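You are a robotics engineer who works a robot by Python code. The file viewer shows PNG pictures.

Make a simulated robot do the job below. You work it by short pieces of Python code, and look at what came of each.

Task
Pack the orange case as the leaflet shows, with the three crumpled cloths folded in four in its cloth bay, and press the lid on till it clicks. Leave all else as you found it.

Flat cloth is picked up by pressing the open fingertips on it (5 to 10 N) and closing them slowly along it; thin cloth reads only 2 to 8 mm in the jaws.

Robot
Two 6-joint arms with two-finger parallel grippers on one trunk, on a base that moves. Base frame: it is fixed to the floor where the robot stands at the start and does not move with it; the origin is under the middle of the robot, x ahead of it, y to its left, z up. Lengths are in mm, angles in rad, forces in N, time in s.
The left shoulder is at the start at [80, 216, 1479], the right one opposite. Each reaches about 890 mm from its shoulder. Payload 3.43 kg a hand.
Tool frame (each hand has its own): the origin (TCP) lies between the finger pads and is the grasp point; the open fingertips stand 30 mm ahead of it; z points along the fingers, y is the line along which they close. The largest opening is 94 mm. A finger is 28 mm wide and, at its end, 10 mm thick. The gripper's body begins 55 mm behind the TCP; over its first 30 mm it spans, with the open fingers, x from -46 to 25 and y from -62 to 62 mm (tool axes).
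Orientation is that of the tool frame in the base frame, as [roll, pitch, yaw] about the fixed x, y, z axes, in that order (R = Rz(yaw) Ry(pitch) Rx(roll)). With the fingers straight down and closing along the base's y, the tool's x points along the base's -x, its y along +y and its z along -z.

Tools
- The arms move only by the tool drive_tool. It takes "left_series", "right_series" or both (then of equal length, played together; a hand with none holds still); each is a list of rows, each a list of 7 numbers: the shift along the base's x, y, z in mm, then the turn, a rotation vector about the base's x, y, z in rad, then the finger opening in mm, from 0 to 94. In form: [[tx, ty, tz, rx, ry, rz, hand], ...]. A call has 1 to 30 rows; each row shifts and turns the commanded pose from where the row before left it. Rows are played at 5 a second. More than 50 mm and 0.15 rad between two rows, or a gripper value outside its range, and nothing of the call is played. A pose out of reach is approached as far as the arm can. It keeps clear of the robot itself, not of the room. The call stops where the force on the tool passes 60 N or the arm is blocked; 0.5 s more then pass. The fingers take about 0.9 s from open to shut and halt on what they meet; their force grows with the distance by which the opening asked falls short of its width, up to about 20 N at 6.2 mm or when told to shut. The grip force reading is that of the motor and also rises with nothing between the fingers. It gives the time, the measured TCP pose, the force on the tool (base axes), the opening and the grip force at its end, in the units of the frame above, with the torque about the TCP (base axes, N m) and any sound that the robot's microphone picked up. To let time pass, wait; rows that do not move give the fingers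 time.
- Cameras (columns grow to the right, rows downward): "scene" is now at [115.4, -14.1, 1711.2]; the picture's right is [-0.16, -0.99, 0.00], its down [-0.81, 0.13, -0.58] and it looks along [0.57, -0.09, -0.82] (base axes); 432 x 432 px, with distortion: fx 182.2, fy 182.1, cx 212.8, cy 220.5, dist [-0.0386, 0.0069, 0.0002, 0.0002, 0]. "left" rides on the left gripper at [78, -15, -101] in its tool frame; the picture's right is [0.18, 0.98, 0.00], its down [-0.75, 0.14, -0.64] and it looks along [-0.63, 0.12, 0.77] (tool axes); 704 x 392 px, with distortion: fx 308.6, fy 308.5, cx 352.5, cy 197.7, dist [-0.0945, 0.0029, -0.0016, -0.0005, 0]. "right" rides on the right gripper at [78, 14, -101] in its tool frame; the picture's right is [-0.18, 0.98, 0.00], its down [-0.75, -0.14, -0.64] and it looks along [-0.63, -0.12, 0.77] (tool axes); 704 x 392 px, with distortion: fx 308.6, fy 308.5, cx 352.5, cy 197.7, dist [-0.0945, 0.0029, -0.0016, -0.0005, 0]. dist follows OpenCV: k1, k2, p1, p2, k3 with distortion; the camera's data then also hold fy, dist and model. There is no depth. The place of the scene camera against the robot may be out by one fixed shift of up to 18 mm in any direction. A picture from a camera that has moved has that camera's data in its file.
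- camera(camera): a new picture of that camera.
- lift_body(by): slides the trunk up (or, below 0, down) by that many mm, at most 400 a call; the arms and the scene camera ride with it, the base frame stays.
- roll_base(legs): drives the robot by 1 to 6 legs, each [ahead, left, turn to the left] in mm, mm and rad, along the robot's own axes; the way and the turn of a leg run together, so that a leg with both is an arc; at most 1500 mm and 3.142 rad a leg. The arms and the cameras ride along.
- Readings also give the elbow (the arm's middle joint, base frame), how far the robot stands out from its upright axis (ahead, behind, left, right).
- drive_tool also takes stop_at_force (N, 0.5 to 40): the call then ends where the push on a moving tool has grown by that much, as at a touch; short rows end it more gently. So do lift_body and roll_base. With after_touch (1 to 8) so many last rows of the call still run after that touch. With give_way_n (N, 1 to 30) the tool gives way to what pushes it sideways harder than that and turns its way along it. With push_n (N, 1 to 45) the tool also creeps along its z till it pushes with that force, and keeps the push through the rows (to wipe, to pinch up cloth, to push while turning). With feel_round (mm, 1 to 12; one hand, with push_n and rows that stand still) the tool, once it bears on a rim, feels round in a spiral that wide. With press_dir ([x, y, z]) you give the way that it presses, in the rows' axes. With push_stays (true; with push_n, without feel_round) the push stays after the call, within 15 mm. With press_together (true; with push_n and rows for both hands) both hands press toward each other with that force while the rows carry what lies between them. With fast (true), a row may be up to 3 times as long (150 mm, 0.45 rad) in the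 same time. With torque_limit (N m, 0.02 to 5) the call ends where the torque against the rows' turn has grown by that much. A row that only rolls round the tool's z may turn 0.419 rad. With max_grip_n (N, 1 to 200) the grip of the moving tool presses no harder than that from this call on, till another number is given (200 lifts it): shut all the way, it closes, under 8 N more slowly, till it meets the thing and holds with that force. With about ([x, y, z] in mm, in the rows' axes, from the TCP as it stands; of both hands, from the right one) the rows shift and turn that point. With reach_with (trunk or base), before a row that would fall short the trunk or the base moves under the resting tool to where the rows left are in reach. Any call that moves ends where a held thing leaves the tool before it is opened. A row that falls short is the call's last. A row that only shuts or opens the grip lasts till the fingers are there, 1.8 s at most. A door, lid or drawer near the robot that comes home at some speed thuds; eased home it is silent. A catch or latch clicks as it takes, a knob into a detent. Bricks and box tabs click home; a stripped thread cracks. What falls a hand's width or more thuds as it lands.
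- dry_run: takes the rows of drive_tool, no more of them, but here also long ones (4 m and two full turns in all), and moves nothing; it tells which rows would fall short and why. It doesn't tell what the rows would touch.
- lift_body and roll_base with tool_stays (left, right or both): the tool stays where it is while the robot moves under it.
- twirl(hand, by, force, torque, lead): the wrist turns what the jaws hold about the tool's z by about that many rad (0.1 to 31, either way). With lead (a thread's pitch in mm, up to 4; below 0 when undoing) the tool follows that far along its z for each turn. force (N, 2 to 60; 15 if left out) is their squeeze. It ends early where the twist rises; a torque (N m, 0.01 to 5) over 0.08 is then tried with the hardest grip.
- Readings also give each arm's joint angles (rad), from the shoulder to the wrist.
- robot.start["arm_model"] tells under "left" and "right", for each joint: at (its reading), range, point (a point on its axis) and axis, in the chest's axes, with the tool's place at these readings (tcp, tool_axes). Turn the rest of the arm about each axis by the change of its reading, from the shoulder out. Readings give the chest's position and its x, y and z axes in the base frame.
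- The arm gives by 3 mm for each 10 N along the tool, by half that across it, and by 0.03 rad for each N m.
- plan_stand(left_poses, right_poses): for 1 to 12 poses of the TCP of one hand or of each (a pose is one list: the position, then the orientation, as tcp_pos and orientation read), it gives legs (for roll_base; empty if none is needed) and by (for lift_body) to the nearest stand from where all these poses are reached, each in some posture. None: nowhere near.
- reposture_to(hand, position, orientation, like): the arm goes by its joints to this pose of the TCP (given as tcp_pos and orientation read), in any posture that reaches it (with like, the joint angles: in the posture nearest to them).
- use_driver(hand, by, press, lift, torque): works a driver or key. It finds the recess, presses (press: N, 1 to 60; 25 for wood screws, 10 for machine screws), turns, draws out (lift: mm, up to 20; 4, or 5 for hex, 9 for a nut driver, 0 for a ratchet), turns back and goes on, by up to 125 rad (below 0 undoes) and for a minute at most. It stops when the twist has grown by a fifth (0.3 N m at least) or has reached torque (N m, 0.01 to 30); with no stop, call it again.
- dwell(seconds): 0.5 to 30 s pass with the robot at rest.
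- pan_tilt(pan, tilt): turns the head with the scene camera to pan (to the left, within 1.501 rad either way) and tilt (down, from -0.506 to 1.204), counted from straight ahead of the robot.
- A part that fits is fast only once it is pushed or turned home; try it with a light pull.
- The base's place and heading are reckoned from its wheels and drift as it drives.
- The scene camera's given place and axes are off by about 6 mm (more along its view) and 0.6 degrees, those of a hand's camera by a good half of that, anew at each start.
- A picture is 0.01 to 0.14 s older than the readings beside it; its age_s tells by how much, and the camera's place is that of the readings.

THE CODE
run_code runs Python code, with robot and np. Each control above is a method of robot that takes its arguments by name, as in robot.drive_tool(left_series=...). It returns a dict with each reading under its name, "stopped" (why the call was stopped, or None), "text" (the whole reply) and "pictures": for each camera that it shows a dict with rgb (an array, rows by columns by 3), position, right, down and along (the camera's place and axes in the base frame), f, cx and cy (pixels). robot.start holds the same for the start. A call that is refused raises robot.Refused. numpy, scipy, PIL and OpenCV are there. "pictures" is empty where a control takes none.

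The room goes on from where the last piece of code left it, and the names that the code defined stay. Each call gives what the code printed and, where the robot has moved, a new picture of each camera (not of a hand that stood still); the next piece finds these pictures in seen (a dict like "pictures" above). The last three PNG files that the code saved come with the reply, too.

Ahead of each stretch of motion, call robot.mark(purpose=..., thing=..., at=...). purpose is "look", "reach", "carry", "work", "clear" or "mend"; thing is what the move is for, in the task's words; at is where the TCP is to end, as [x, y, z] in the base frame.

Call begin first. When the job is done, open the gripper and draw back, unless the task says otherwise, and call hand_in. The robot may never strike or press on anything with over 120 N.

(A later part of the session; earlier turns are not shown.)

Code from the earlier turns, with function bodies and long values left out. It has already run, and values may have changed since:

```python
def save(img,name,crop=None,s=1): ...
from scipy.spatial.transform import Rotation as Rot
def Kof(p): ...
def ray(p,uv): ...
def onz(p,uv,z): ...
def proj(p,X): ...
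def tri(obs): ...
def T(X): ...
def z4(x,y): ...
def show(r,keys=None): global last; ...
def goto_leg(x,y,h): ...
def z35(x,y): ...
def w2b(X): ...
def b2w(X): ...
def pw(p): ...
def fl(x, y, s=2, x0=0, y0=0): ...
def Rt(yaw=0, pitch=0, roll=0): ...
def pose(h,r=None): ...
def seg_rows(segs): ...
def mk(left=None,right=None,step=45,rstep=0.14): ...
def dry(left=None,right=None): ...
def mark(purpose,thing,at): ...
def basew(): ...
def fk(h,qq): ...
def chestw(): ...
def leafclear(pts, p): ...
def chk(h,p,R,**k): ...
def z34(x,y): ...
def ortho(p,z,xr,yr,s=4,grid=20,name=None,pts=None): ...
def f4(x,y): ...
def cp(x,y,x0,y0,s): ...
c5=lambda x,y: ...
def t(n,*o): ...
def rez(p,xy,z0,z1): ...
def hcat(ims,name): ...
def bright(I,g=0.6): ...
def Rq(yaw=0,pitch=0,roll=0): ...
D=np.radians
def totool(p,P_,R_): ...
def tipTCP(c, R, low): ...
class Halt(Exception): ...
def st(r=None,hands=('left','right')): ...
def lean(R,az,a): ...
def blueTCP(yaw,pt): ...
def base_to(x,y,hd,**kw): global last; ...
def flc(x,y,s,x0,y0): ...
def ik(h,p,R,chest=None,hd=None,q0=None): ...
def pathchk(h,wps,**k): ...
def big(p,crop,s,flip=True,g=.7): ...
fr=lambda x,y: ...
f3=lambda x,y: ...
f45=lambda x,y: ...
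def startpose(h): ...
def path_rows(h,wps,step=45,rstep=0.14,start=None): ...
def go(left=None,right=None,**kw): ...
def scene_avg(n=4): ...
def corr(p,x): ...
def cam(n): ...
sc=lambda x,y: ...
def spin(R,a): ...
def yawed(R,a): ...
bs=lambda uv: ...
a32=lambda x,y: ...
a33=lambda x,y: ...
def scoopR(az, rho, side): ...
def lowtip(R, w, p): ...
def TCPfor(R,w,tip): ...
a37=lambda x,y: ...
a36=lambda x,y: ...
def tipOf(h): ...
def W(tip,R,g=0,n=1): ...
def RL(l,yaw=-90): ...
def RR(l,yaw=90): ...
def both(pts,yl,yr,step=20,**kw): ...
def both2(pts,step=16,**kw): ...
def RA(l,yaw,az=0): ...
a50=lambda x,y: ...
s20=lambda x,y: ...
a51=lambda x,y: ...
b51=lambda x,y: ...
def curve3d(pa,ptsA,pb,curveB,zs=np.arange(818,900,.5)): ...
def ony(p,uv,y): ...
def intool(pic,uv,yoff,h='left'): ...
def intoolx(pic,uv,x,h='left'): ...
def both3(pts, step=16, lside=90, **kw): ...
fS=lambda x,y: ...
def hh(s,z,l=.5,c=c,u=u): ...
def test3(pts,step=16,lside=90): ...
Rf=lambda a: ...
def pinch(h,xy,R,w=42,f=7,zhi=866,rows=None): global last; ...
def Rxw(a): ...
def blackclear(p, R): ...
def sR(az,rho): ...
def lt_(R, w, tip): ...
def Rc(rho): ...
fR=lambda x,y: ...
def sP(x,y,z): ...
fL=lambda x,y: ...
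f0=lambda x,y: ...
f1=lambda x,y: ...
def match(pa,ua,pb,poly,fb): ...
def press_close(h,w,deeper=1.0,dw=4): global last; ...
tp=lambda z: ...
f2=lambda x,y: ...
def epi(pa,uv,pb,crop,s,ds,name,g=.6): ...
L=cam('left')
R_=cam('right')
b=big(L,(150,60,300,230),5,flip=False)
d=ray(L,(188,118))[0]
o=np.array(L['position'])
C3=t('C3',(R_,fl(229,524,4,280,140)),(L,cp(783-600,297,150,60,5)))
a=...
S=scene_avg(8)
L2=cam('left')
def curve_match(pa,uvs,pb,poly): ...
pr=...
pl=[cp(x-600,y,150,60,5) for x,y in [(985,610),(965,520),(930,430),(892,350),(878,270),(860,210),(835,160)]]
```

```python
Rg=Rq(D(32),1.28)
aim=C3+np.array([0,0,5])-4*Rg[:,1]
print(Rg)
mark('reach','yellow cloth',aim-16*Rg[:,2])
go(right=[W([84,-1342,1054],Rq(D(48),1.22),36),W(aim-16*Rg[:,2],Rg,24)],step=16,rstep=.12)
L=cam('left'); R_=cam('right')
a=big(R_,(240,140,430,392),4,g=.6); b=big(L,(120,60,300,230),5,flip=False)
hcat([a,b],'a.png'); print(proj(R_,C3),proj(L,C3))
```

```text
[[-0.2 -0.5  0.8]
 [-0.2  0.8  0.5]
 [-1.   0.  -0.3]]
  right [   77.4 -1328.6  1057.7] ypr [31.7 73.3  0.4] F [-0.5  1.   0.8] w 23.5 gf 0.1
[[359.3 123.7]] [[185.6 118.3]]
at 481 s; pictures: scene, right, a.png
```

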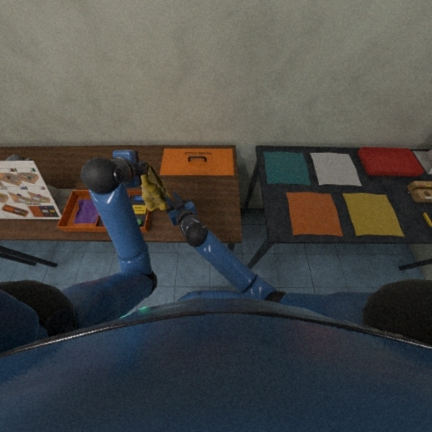

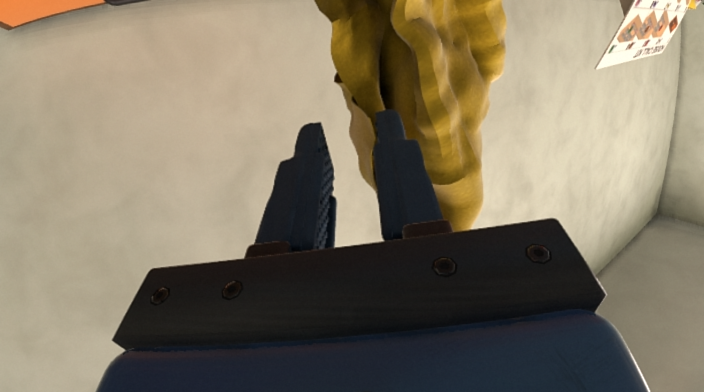

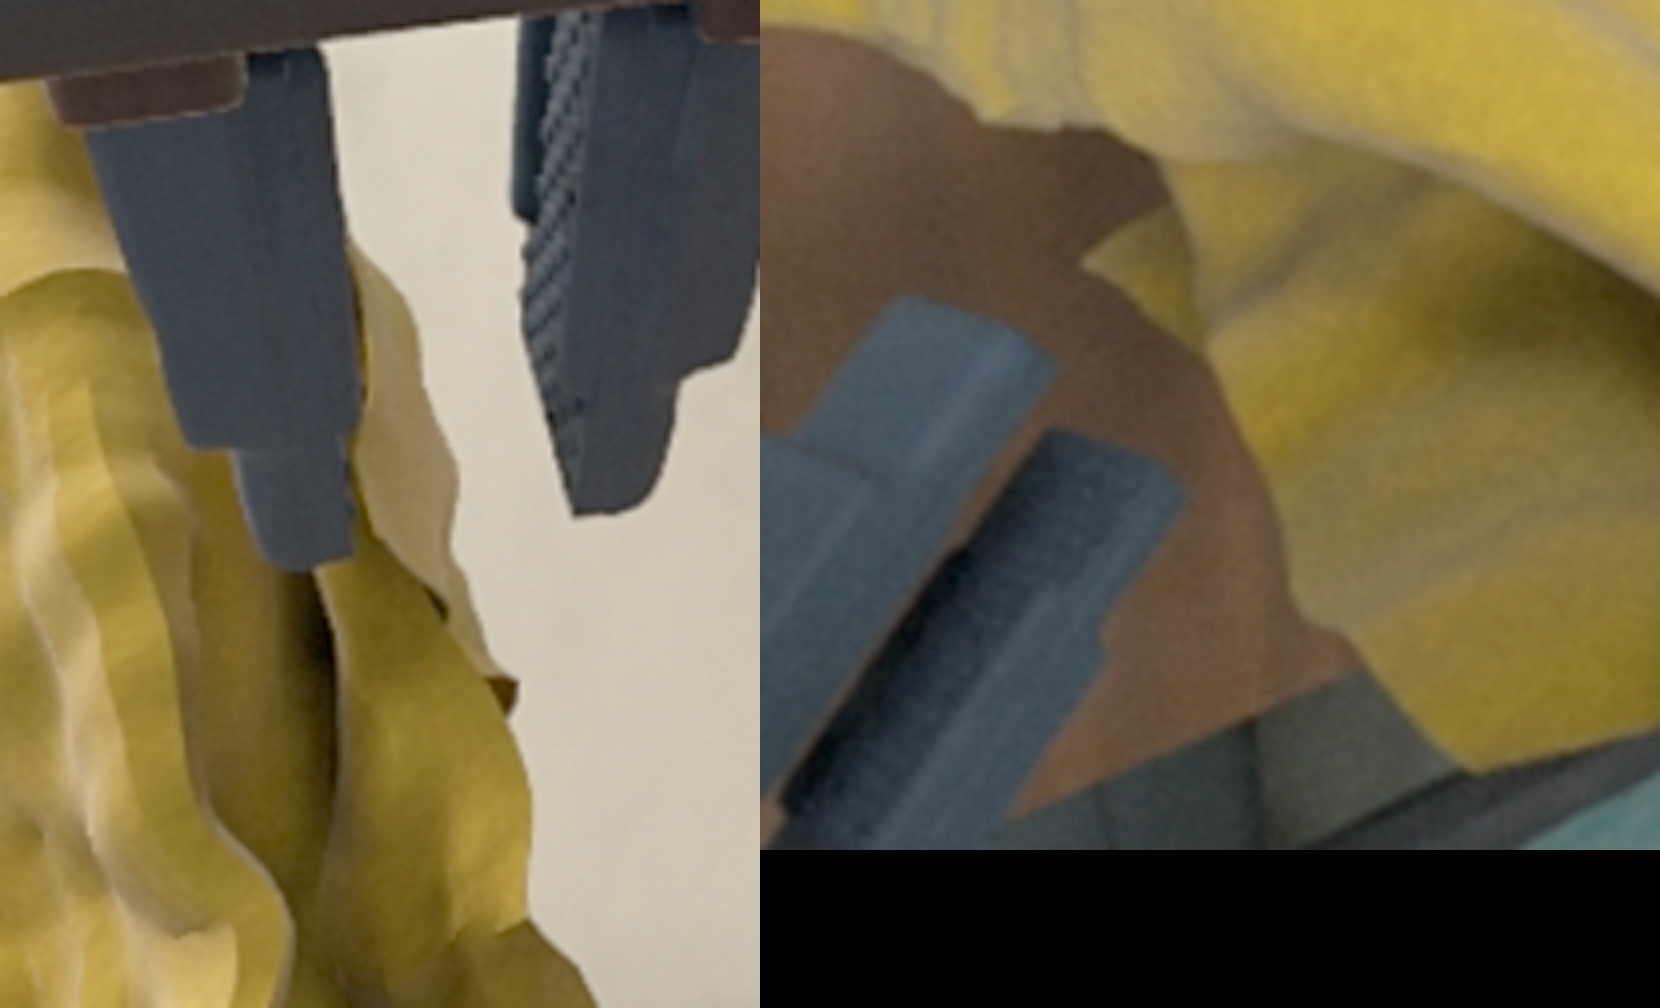

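```python
C3=t('C3',(R_,fl(379,538,4,240,140)),(L,cp(1081-760,266,120,60,5)))
p,R=pose('right'); print(R.T@(C3-p))
print(R.T@(np.array([122,-1280,1048])-p))
ims=[]
import time
for i in range(4):
    q=cam('right'); ims.append(big(q,(300,200,400,330),4,g=.6)); time.sleep(.15)
hcat(ims,'a.png')
```

```text
C3 [  112.2 -1296.1  1037.7] [0.9 0.9]
[ 5.7  9.1 50.5]
[-9.  17.6 63.7]
at 481 s; pictures: a.png
```

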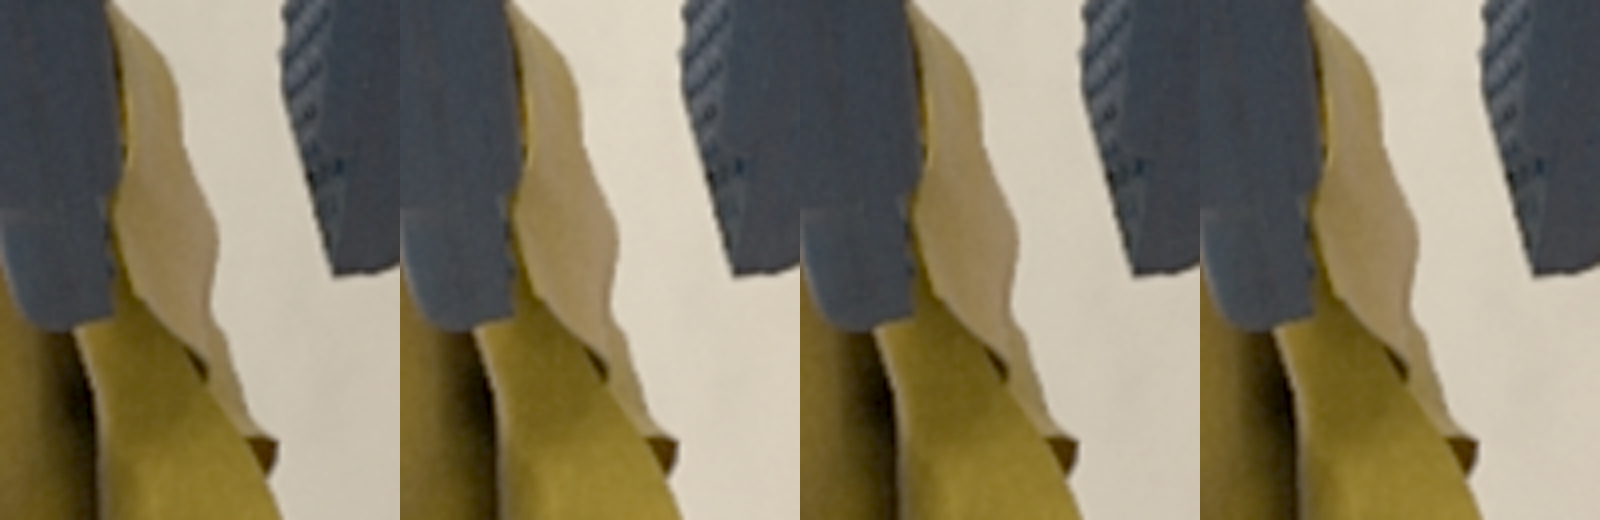

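```python
p,R=startpose('right')
q=p+34*R[:,2]+3*R[:,1]+1*R[:,0]
mark('reach','yellow cloth',q)
go(right=[(p+12*R[:,2]+3*R[:,1],R,24),(q,R,24),(q,R,0,2)],step=11)
L=cam('left'); R_=cam('right')
a=big(R_,(240,140,430,392),4,g=.6); b=big(L,(120,60,300,230),5,flip=False)
hcat([a,b],'a.png')
```

```text
right [  103.5 -1309.   1046.9] ypr [31.7 73.2  0.4] F [-0.8  0.4  1.4] w 1.8 gf 19.9
at 483 s; pictures: scene, right, a.png
```

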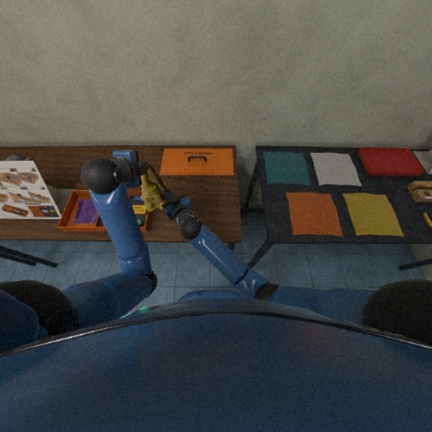

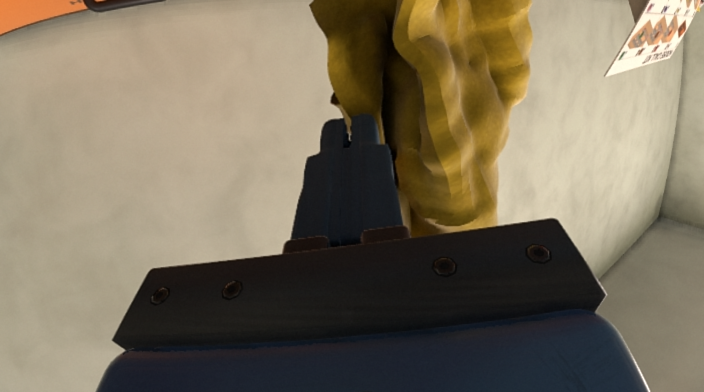

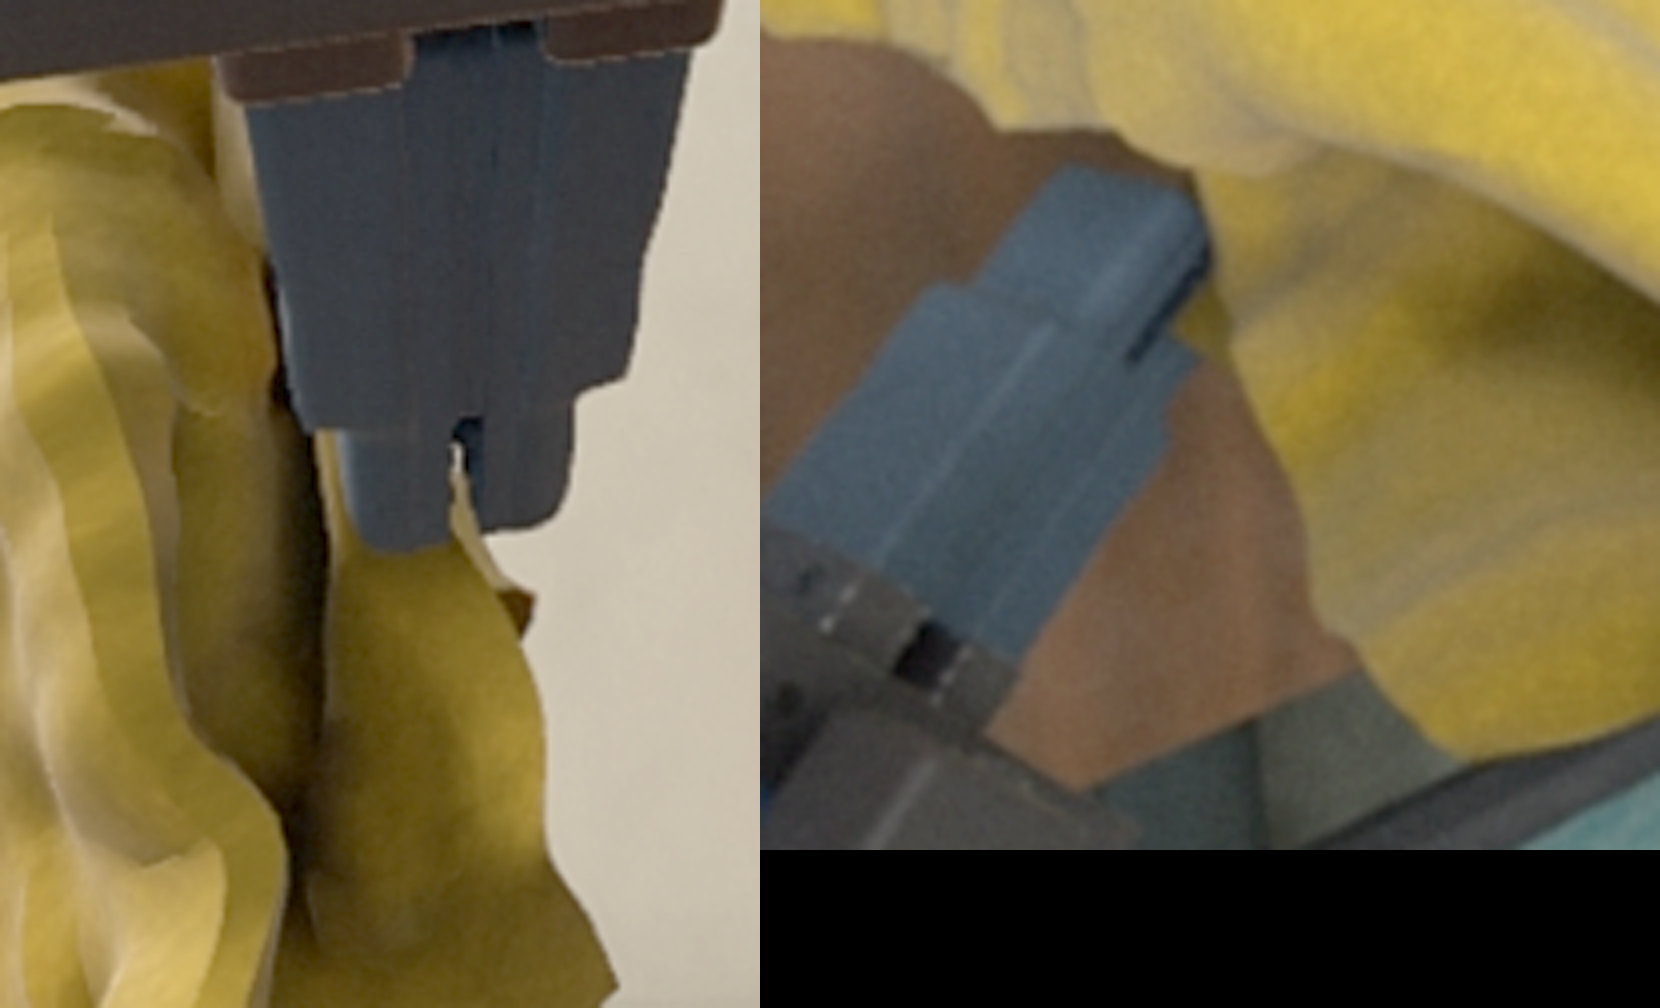

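```python
from scipy.spatial.transform import Slerp
def sl(R0,R1,a): return Slerp([0,1],Rot.from_matrix(np.array([R0,R1])))(a).as_matrix()
RL0=startpose('left')[1]; RR0=startpose('right')[1]
RL1=Rq(D(-40),1.25); RR1=RA(.85,90)
Lp=[(123,-1265,1180),(123,-1280,1130),(120,-1320,1075),(115,-1385,1040)]
Rp=[(125,-1390,1075),(123,-1442,1135),(123,-1445,1180),(123,-1440,1195)]
al=[.15,.4,.72,1]; ar=[.4,.75,.93,1]
wl=[W(p,sl(RL0,RL1,a)) for p,a in zip(Lp,al)]; wr=[W(p,sl(RR0,RR1,a)) for p,a in zip(Rp,ar)]
pathchk('left',wl); pathchk('right',wr)
rl,rr=mk(wl,wr,22,.14); print(len(rl),robot.dry_run(left_series=rl[:30],right_series=rr[:30])['text'][:400])
```

```text
left [  100.9 -1261.8  1200. ] maxerr 0.0 leaf 575 elbowz 1085 [0.11, 0.14, 0.0, 2.45, 0.2, -1.76, -1.43]
left [  101.4 -1271.2  1148.9] maxerr 0.0 leaf 579 elbowz 1077 [0.21, 0.02, 0.0, 2.34, 0.46, -1.57, -1.26]
left [   98.5 -1305.2  1089.8] maxerr 0.0 leaf 582 elbowz 1074 [0.23, -0.11, 0.0, 2.17, 0.75, -1.29, -1.12]
left [   93.2 -1366.7  1049.5] maxerr 0.0 leaf 587 elbowz 1075 [0.11, -0.2, 0.0, 2.01, 0.99, -0.98, -1.03]
right [  102.  -1401.3  1090.6] maxerr 0.0 leaf 624 elbowz 1079 [-0.68, 0.06, 0.0, 2.0, -0.23, -1.07, -0.3]
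right [  100.6 -1447.1  1154.2] maxerr 0.0 leaf 713 elbowz 1081 [-0.67, 0.19, 0.0, 2.16, -0.35, -1.53, -0.79]
right [  100.5 -1446.4  1199.8] maxerr 0.0 leaf 754 elbowz 1097 [-0.72, 0.32, 0.0, 2.16, -0.49, -1.73, -1.05]
right [  100.5 -1440.   1214.8] maxerr 0.0 leaf 752 elbowz 1115 [-0.76, 0.37, 0.0, 2.14, -0.56, -1.79, -1.14]
17 every row is in reach
at 483 s; pictures: scene
```

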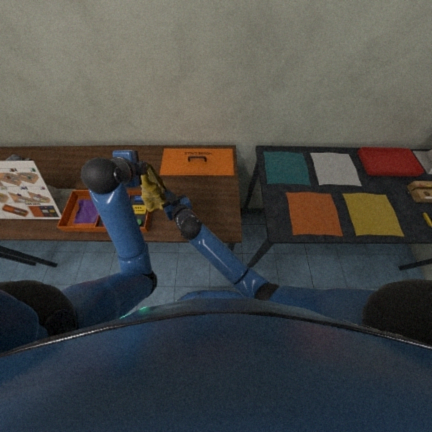

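```python
mark('work','yellow cloth',wr[-1][0])
go(left=wl,right=wr,step=22,rstep=.13)
L=cam('left'); R_=cam('right'); S=scene_avg(6)
big(L,(0,0,704,392),2).save('a.png'); big(R_,(0,0,704,392),2,flip=False).save('b.png'); big(S,(140,130,260,240),8,flip=False,g=.6).save('c.png')
```

```text
left [   93.3 -1366.6  1050.6] ypr [-38.8  72.1  -1. ] F [-3.5 -0.2  6.6] w 1.6 gf 19.7
  right [   99.8 -1440.3  1212.8] ypr [ 90.   -0.3 -48.5] F [ 1.3  1.5 -5.8] w 1.8 gf 20.0
at 490 s; pictures: scene, right, left, a.png, b.png, c.png
```

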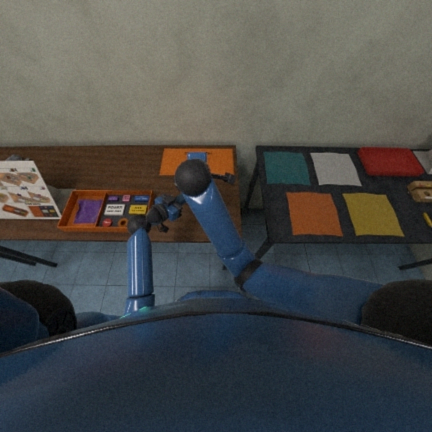

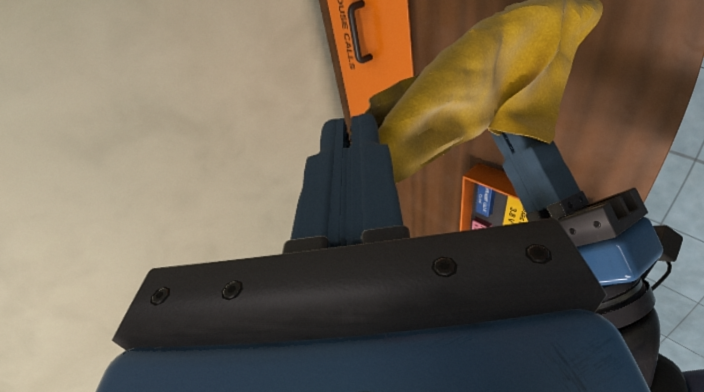

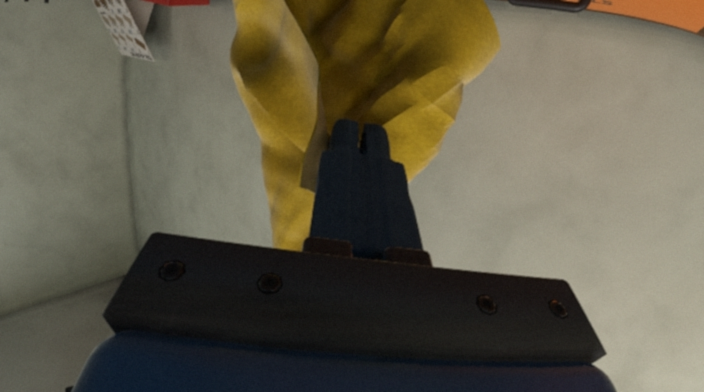

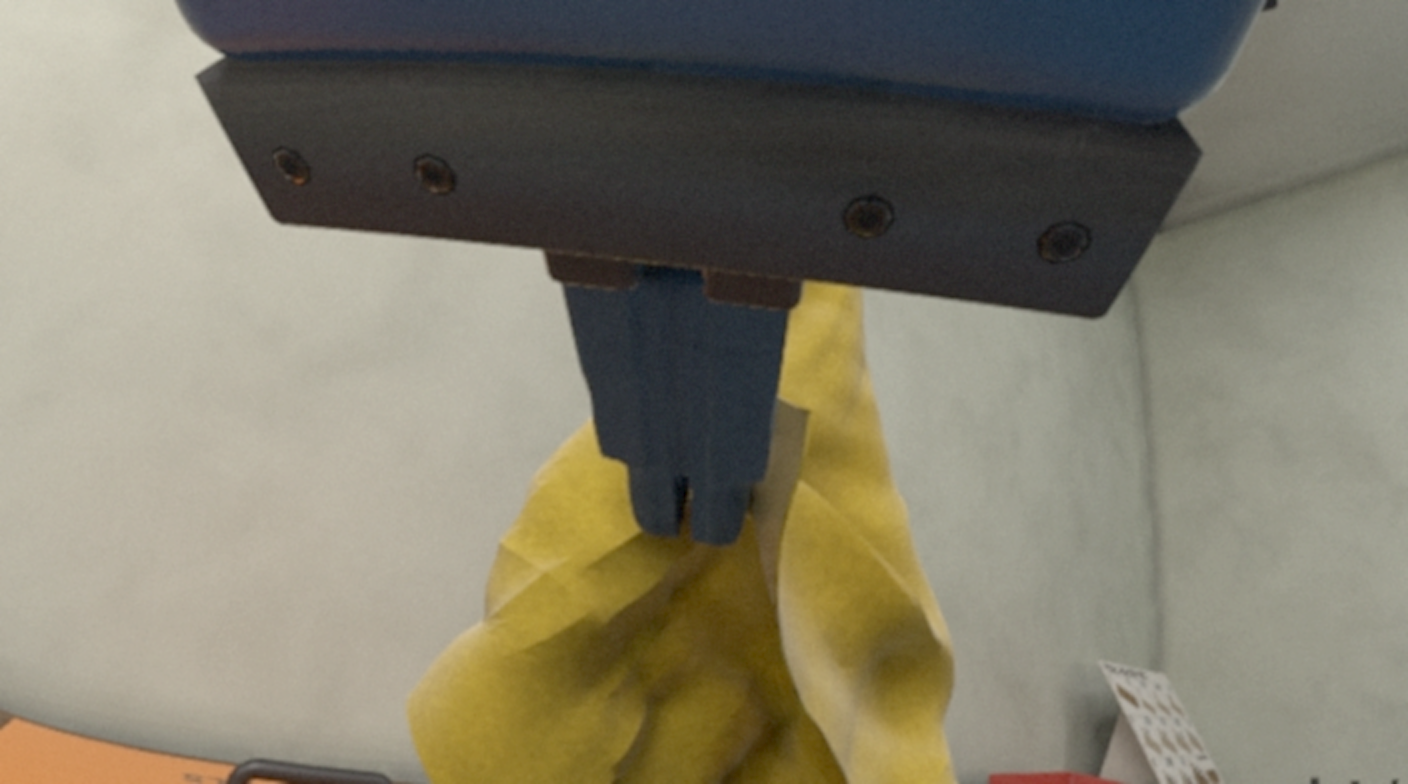

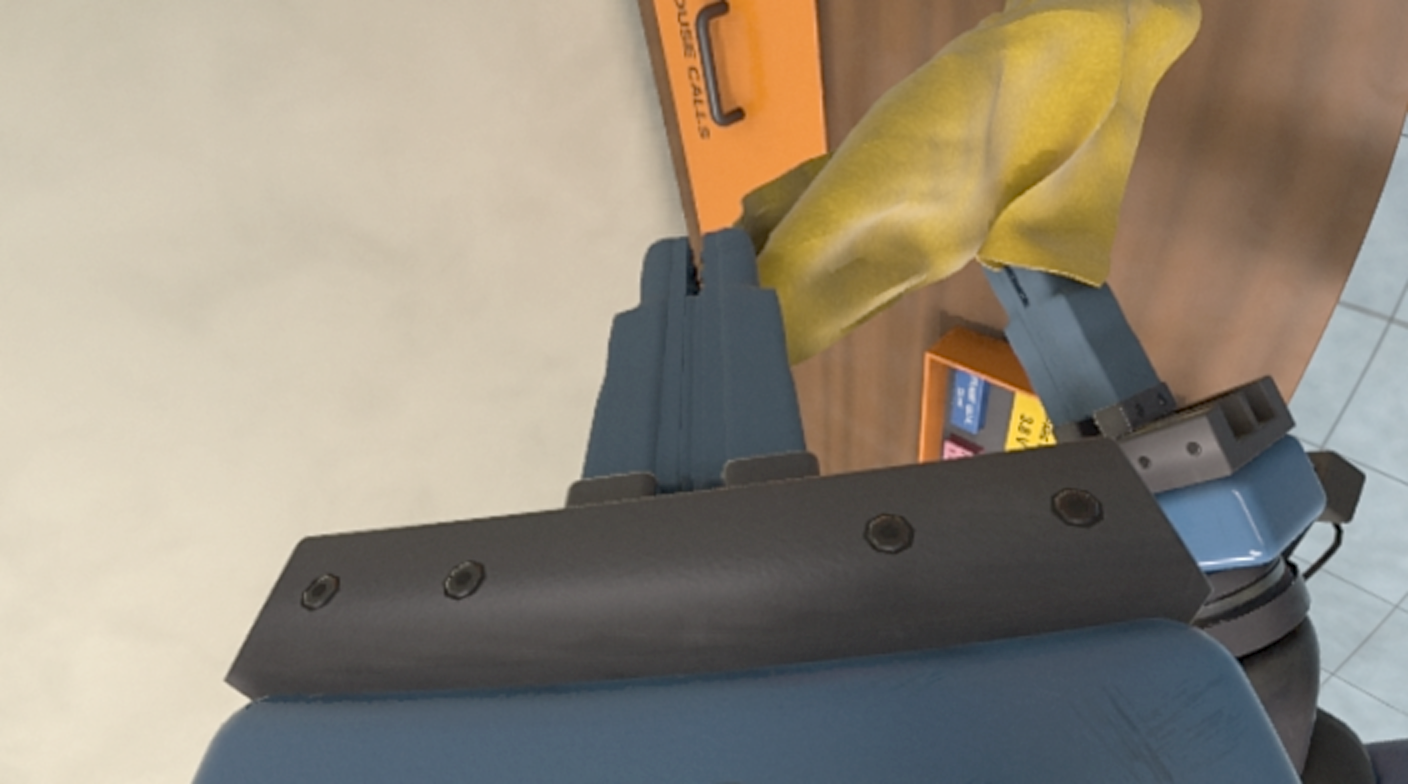

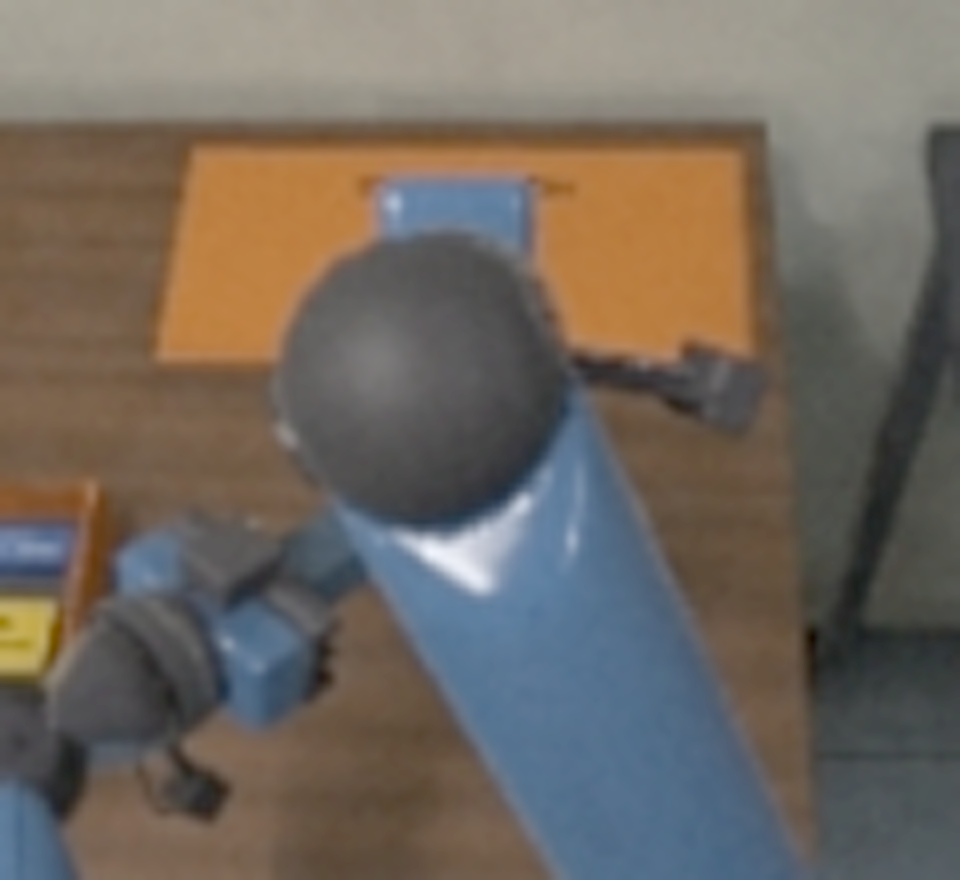

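```python
p,R=startpose('left')
tgt=np.array([62,-1345,985.])
mark('reach','yellow cloth',tgt)
go(left=[(p+np.array([2,-4,6]),R,16,1),(p-22*R[:,2]+np.array([0,0,6]),R,30),W(tgt,Rq(D(-45),1.25),36)],step=14)
r=robot.dwell(seconds=1.5); last=r; st(r,['left','right'])
L=cam('left'); R_=cam('right')
big(L,(0,0,704,392),2).save('a.png'); big(R_,(0,0,704,392),2,flip=False).save('b.png')
```

```text
left [   41.8 -1324.1   994.6] ypr [-44.4  71.5  -0.5] F [-2.1 -0.   2.5] w 36.4 gf 0.1
  left [   41.9 -1324.4   994.8] ypr [-44.4  71.4  -0.5] F [-2.1 -0.   2.3] w 36.4 gf 0.1
  right [   99.8 -1440.1  1214.3] ypr [ 89.9  -0.  -48.6] F [ 0.2  1.6 -0.4] w 1.8 gf 20.3
at 495 s; pictures: scene, left, a.png, b.png
```

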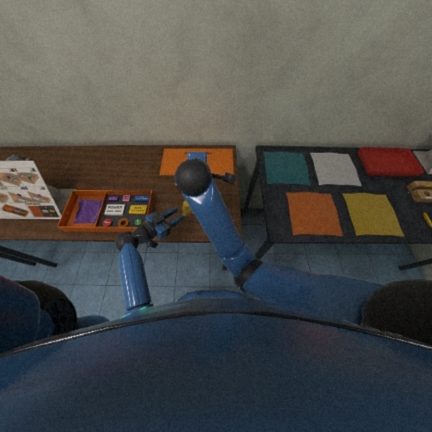

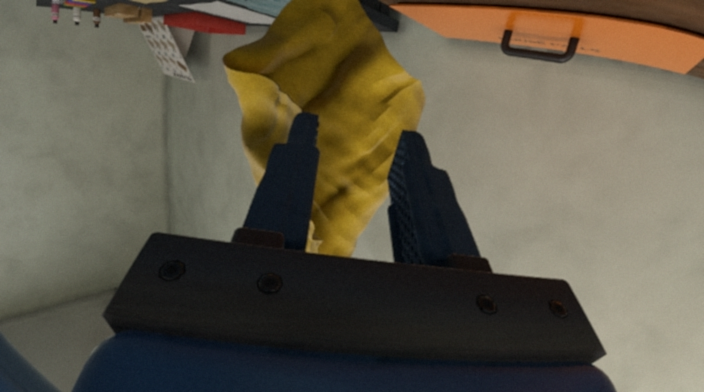

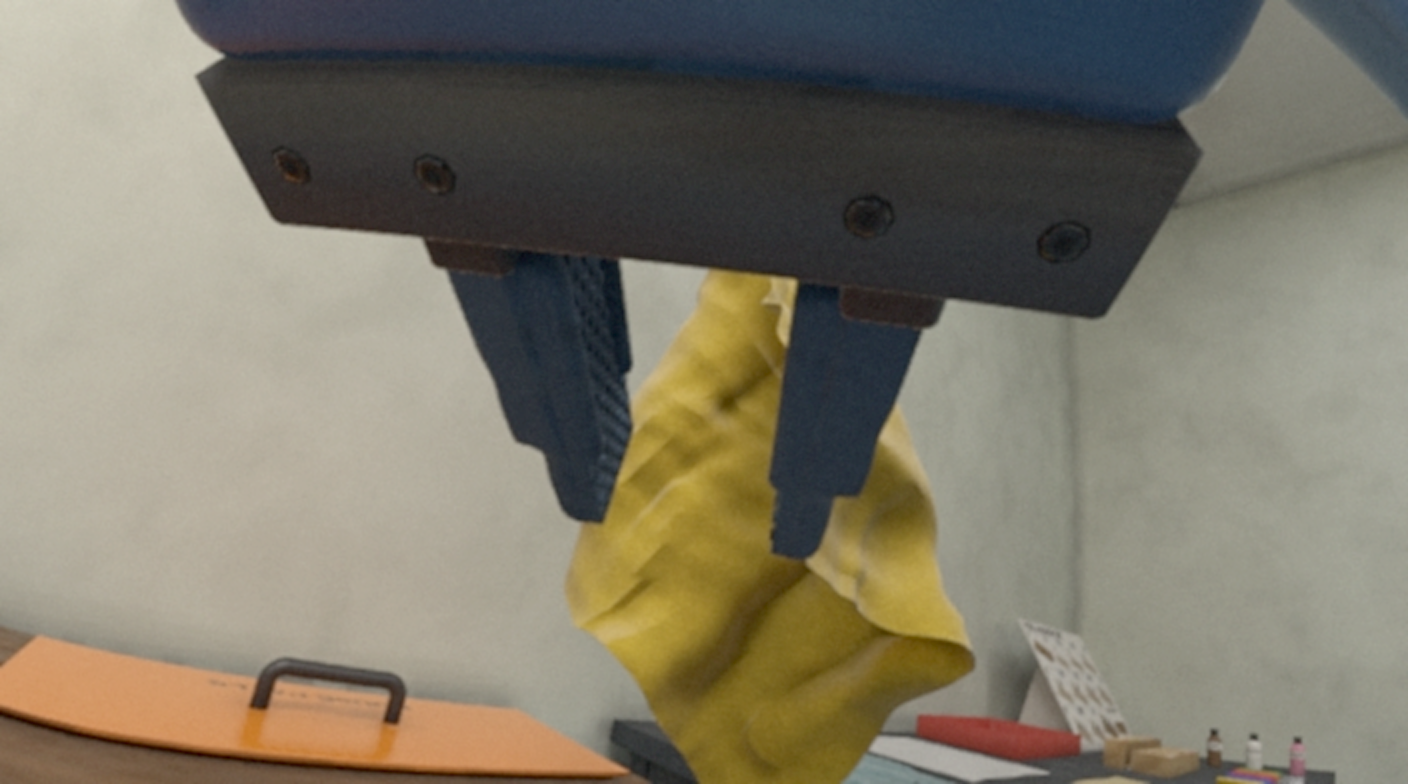

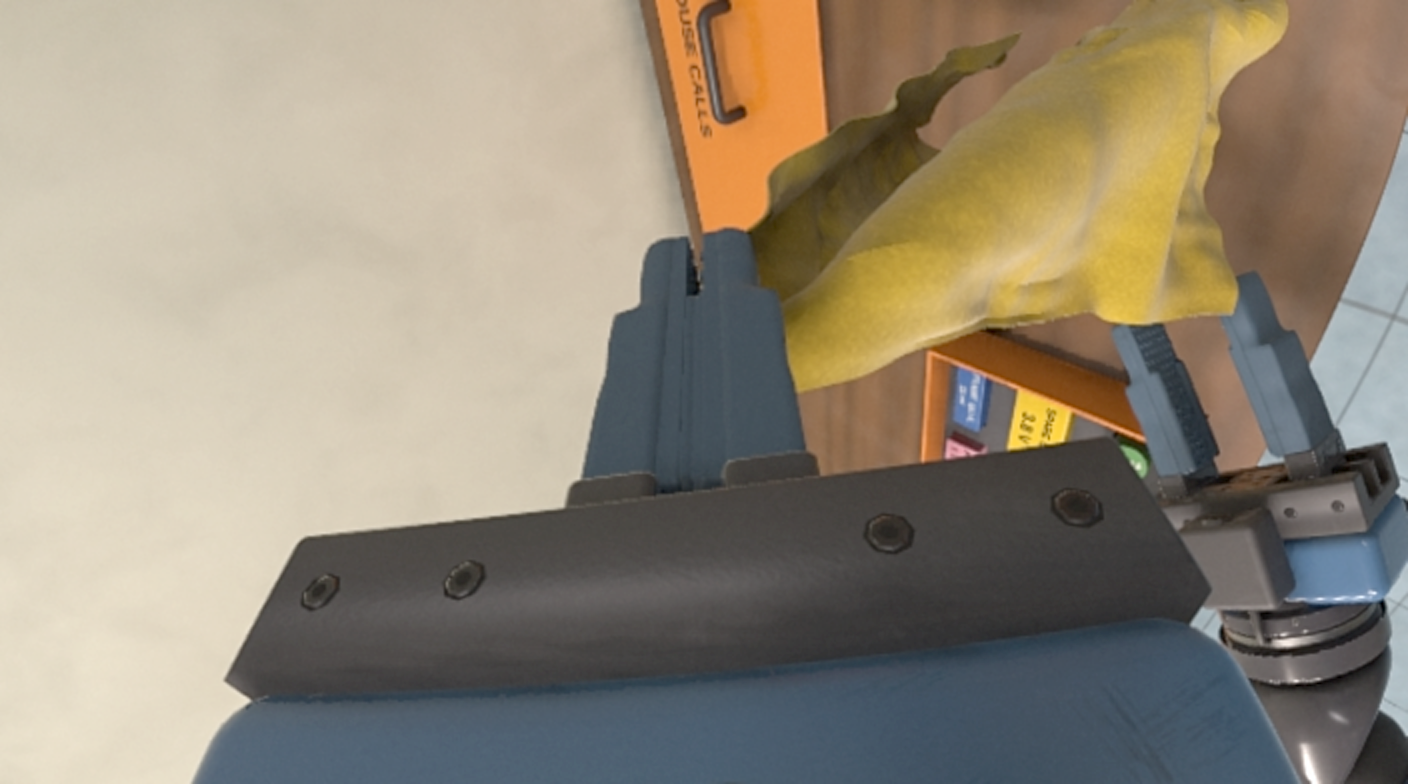

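```python
a=big(L,(340,120,510,350),4,g=.7); b=big(R_,(480,0,680,200),5,flip=False)
hcat([a,b],'a.png')
d=ray(R_,(617.5,156))[0]; o=np.array(R_['position'])
for k in range(260,360,10):
    X=o+k*d; u=np.ravel(proj(L,X)); print(k,X,np.round(((703-u[0]+.5-340)*4,(391-u[1]+.5-120)*4)), 'dist to right tips %.0f'%np.linalg.norm(X-tipOf('right')))
```

```text
260 [   34.6 -1386.7  1046.2] [459. 149.] dist to right tips 180
270 [   35.4 -1381.6  1037.6] [432. 188.] dist to right tips 189
280 [   36.1 -1376.6  1029. ] [403. 231.] dist to right tips 197
290 [   36.8 -1371.6  1020.3] [372. 276.] dist to right tips 206
300 [   37.6 -1366.6  1011.7] [338. 325.] dist to right tips 214
310 [   38.3 -1361.5  1003.1] [302. 377.] dist to right tips 223
320 [   39.  -1356.5   994.5] [263. 433.] dist to right tips 232
330 [   39.8 -1351.5   985.9] [221. 494.] dist to right tips 241
340 [   40.5 -1346.5   977.3] [175. 559.] dist to right tips 250
350 [   41.3 -1341.4   968.7] [125. 629.] dist to right tips 259
at 495 s; pictures: a.png
```

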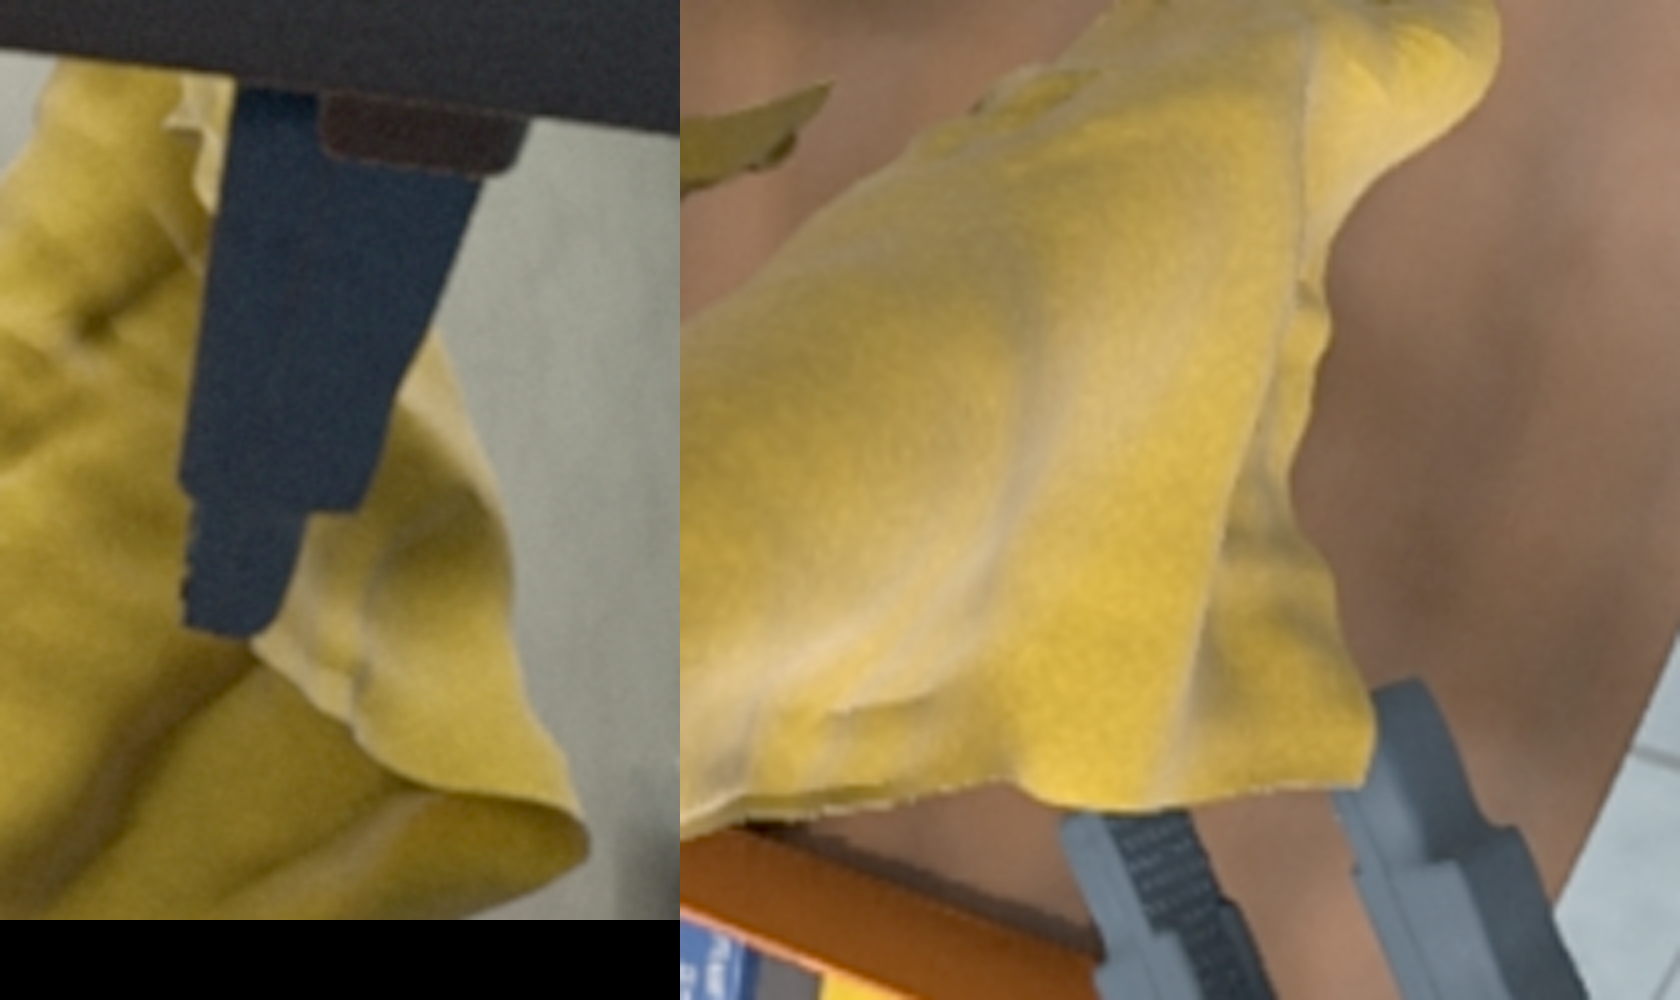

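```python
pr=[cp(x-680,y,480,0,5) for x,y in [(1365,783),(1373,705),(1340,650),(1330,575),(1297,515),(1292,470),(1310,410),(1330,330),(1326,270),(1350,205),(1420,150),(1490,85),(1500,30)]]
pl=[fl(x,y,4,340,120) for x,y in [(250,645),(300,690),(350,725),(390,770),(450,790),(530,797),(585,835)]]
curve_match(L,pl,R_,pr)
pr=[cp(x-680,y,480,0,5) for x,y in [(1365,783),(1280,790),(1170,808),(1060,803),(1010,780),(900,795),(780,812),(690,830)]]
pl=[fl(x,y,4,340,120) for x,y in [(212,215),(195,175),(195,128),(168,122),(185,85)]]
curve_match(L,pl,R_,pr)
p,R=pose('left')
for sx in (-14,14):
  for sy in (-18.2,-28.2): 
    X=p+R@np.array([sx,sy,30]); u=np.ravel(proj(R_,X)); print(X,np.round(((u[0]+.5-480)*5+680,(u[1]+.5)*5)))
```

```text
[300.9 110.1] -> [   62.7 -1386.7   974.7] err 0.0 [604.9 106. ]
[288.4  98.9] -> [   67.9 -1405.7   971.2] err 0.1 [605.6  81.6]
[275.9  90.1] -> [   69.5 -1421.4   968.2] err 0.1 [609.3  61.3]
[265.9  78.9] -> [   70.9 -1435.7   962.9] err 0.1 [613.3  41.5]
[250.9  73.9] -> [   64.4 -1443.7   961.3] err 0.3 [624.6  32. ]
[230.9  72.1] -> [   56.  -1455.2   962.2] err 0.0 [639.6  18.5]
[217.1  62.6] -> [   53.3 -1465.1   958.1] err 4.8 [643.6   5.6]
[310.4 217.6] -> [   59.6 -1364.   1031. ] err 0.2 [579.2 160.9]
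[314.6 227.6] -> [   67.4 -1367.   1040.9] err 0.1 [565.  160.6]
[314.6 239.4] -> [   78.6 -1376.2  1057.2] err 0.0 [544.  155.8]
[321.4 240.9] -> [   83.4 -1374.4  1058.9] err 0.0 [536.2 156.9]
[317.1 250.1] -> [   85.3 -1378.6  1069.4] err 0.2 [528.3 158. ]
[   52.4 -1360.5   998.5] [1285.  747.]
[   45.3 -1367.6   998.6] [1344.  724.]
[   46.  -1354.3   972. ] [1359.  721.]
[   39.  -1361.4   972. ] [1415.  698.]
at 495 s; pictures: none, as the robot has not moved
```

```python
p,R=startpose('left')
Rn=Rq(D(-38),1.25)
tip=p+30*R[:,2]-42*R[:,2]-12*R[:,1]+np.array([0,0,-10.])
print(tip)
mark('reach','yellow cloth',tip)
go(left=[W(tip,Rn,44),W(tip,Rn,44,4)],step=14)
L=cam('left'); R_=cam('right')
a=big(L,(280,120,510,350),4,g=.7); b=big(R_,(500,0,704,200),5,flip=False)
hcat([a,b],'a.png')
```

```text
[   25.4 -1324.9   988.7]
Traceback (most recent call last):
  File "code232", line 6, in <module>
    go(left=[W(tip,Rn,44),W(tip,Rn,44,4)],step=14)
    ~~^^^^^^^^^^^^^^^^^^^^^^^^^^^^^^^^^^^^^^^^^^^^
  File "code70", line 19, in go
    try: return _go(left,right,**kw)
                ~~~^^^^^^^^^^^^^^^^^
  File "code32", line 13, in go
    if not tx.startswith('every row is in reach'): raise Halt('DRY: '+tx)
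                                                   ^^^^^^^^^^^^^^^^^^^^^^
Halt: DRY: left hand would fall short: row 4 (row 4: the arm would meet the robot's body; short by 9.0 mm and 0.035 rad; the last pose is in reach with the trunk moved by -150.0 mm; with reach_with the robot looks for a place from which the rows are in reach)
at 496 s; pictures: scene
```

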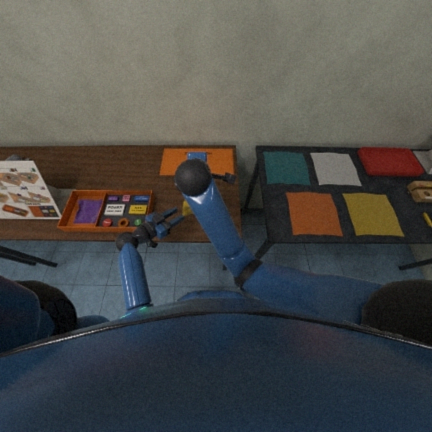

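```python
mark('work','yellow cloth',[140,-1465,1215])
p,R=startpose('left')
go(right=[W([165,-1465,1195],RA(.85,90)),W([165,-1465,1195],RA(.85,90),0,5)],left=[(p+np.array([0,0,-6.]),R,44),(p+np.array([0,0,-6.]),R,44,5)],step=9)
L=cam('left'); R_=cam('right')
a=big(L,(280,120,510,350),4,g=.7); b=big(R_,(500,0,704,200),5,flip=False)
hcat([a,b],'a.png')
```

```text
left [   42.2 -1324.9   989. ] ypr [-44.4  71.4  -0.5] F [-2.4  0.5  2.5] w 44.4 gf 0.1
  right [  142.9 -1465.   1215.1] ypr [ 89.9  -0.  -48.6] F [-0.9  1.4  0.4] w 1.8 gf 20.0
at 499 s; pictures: scene, right, left, a.png
```

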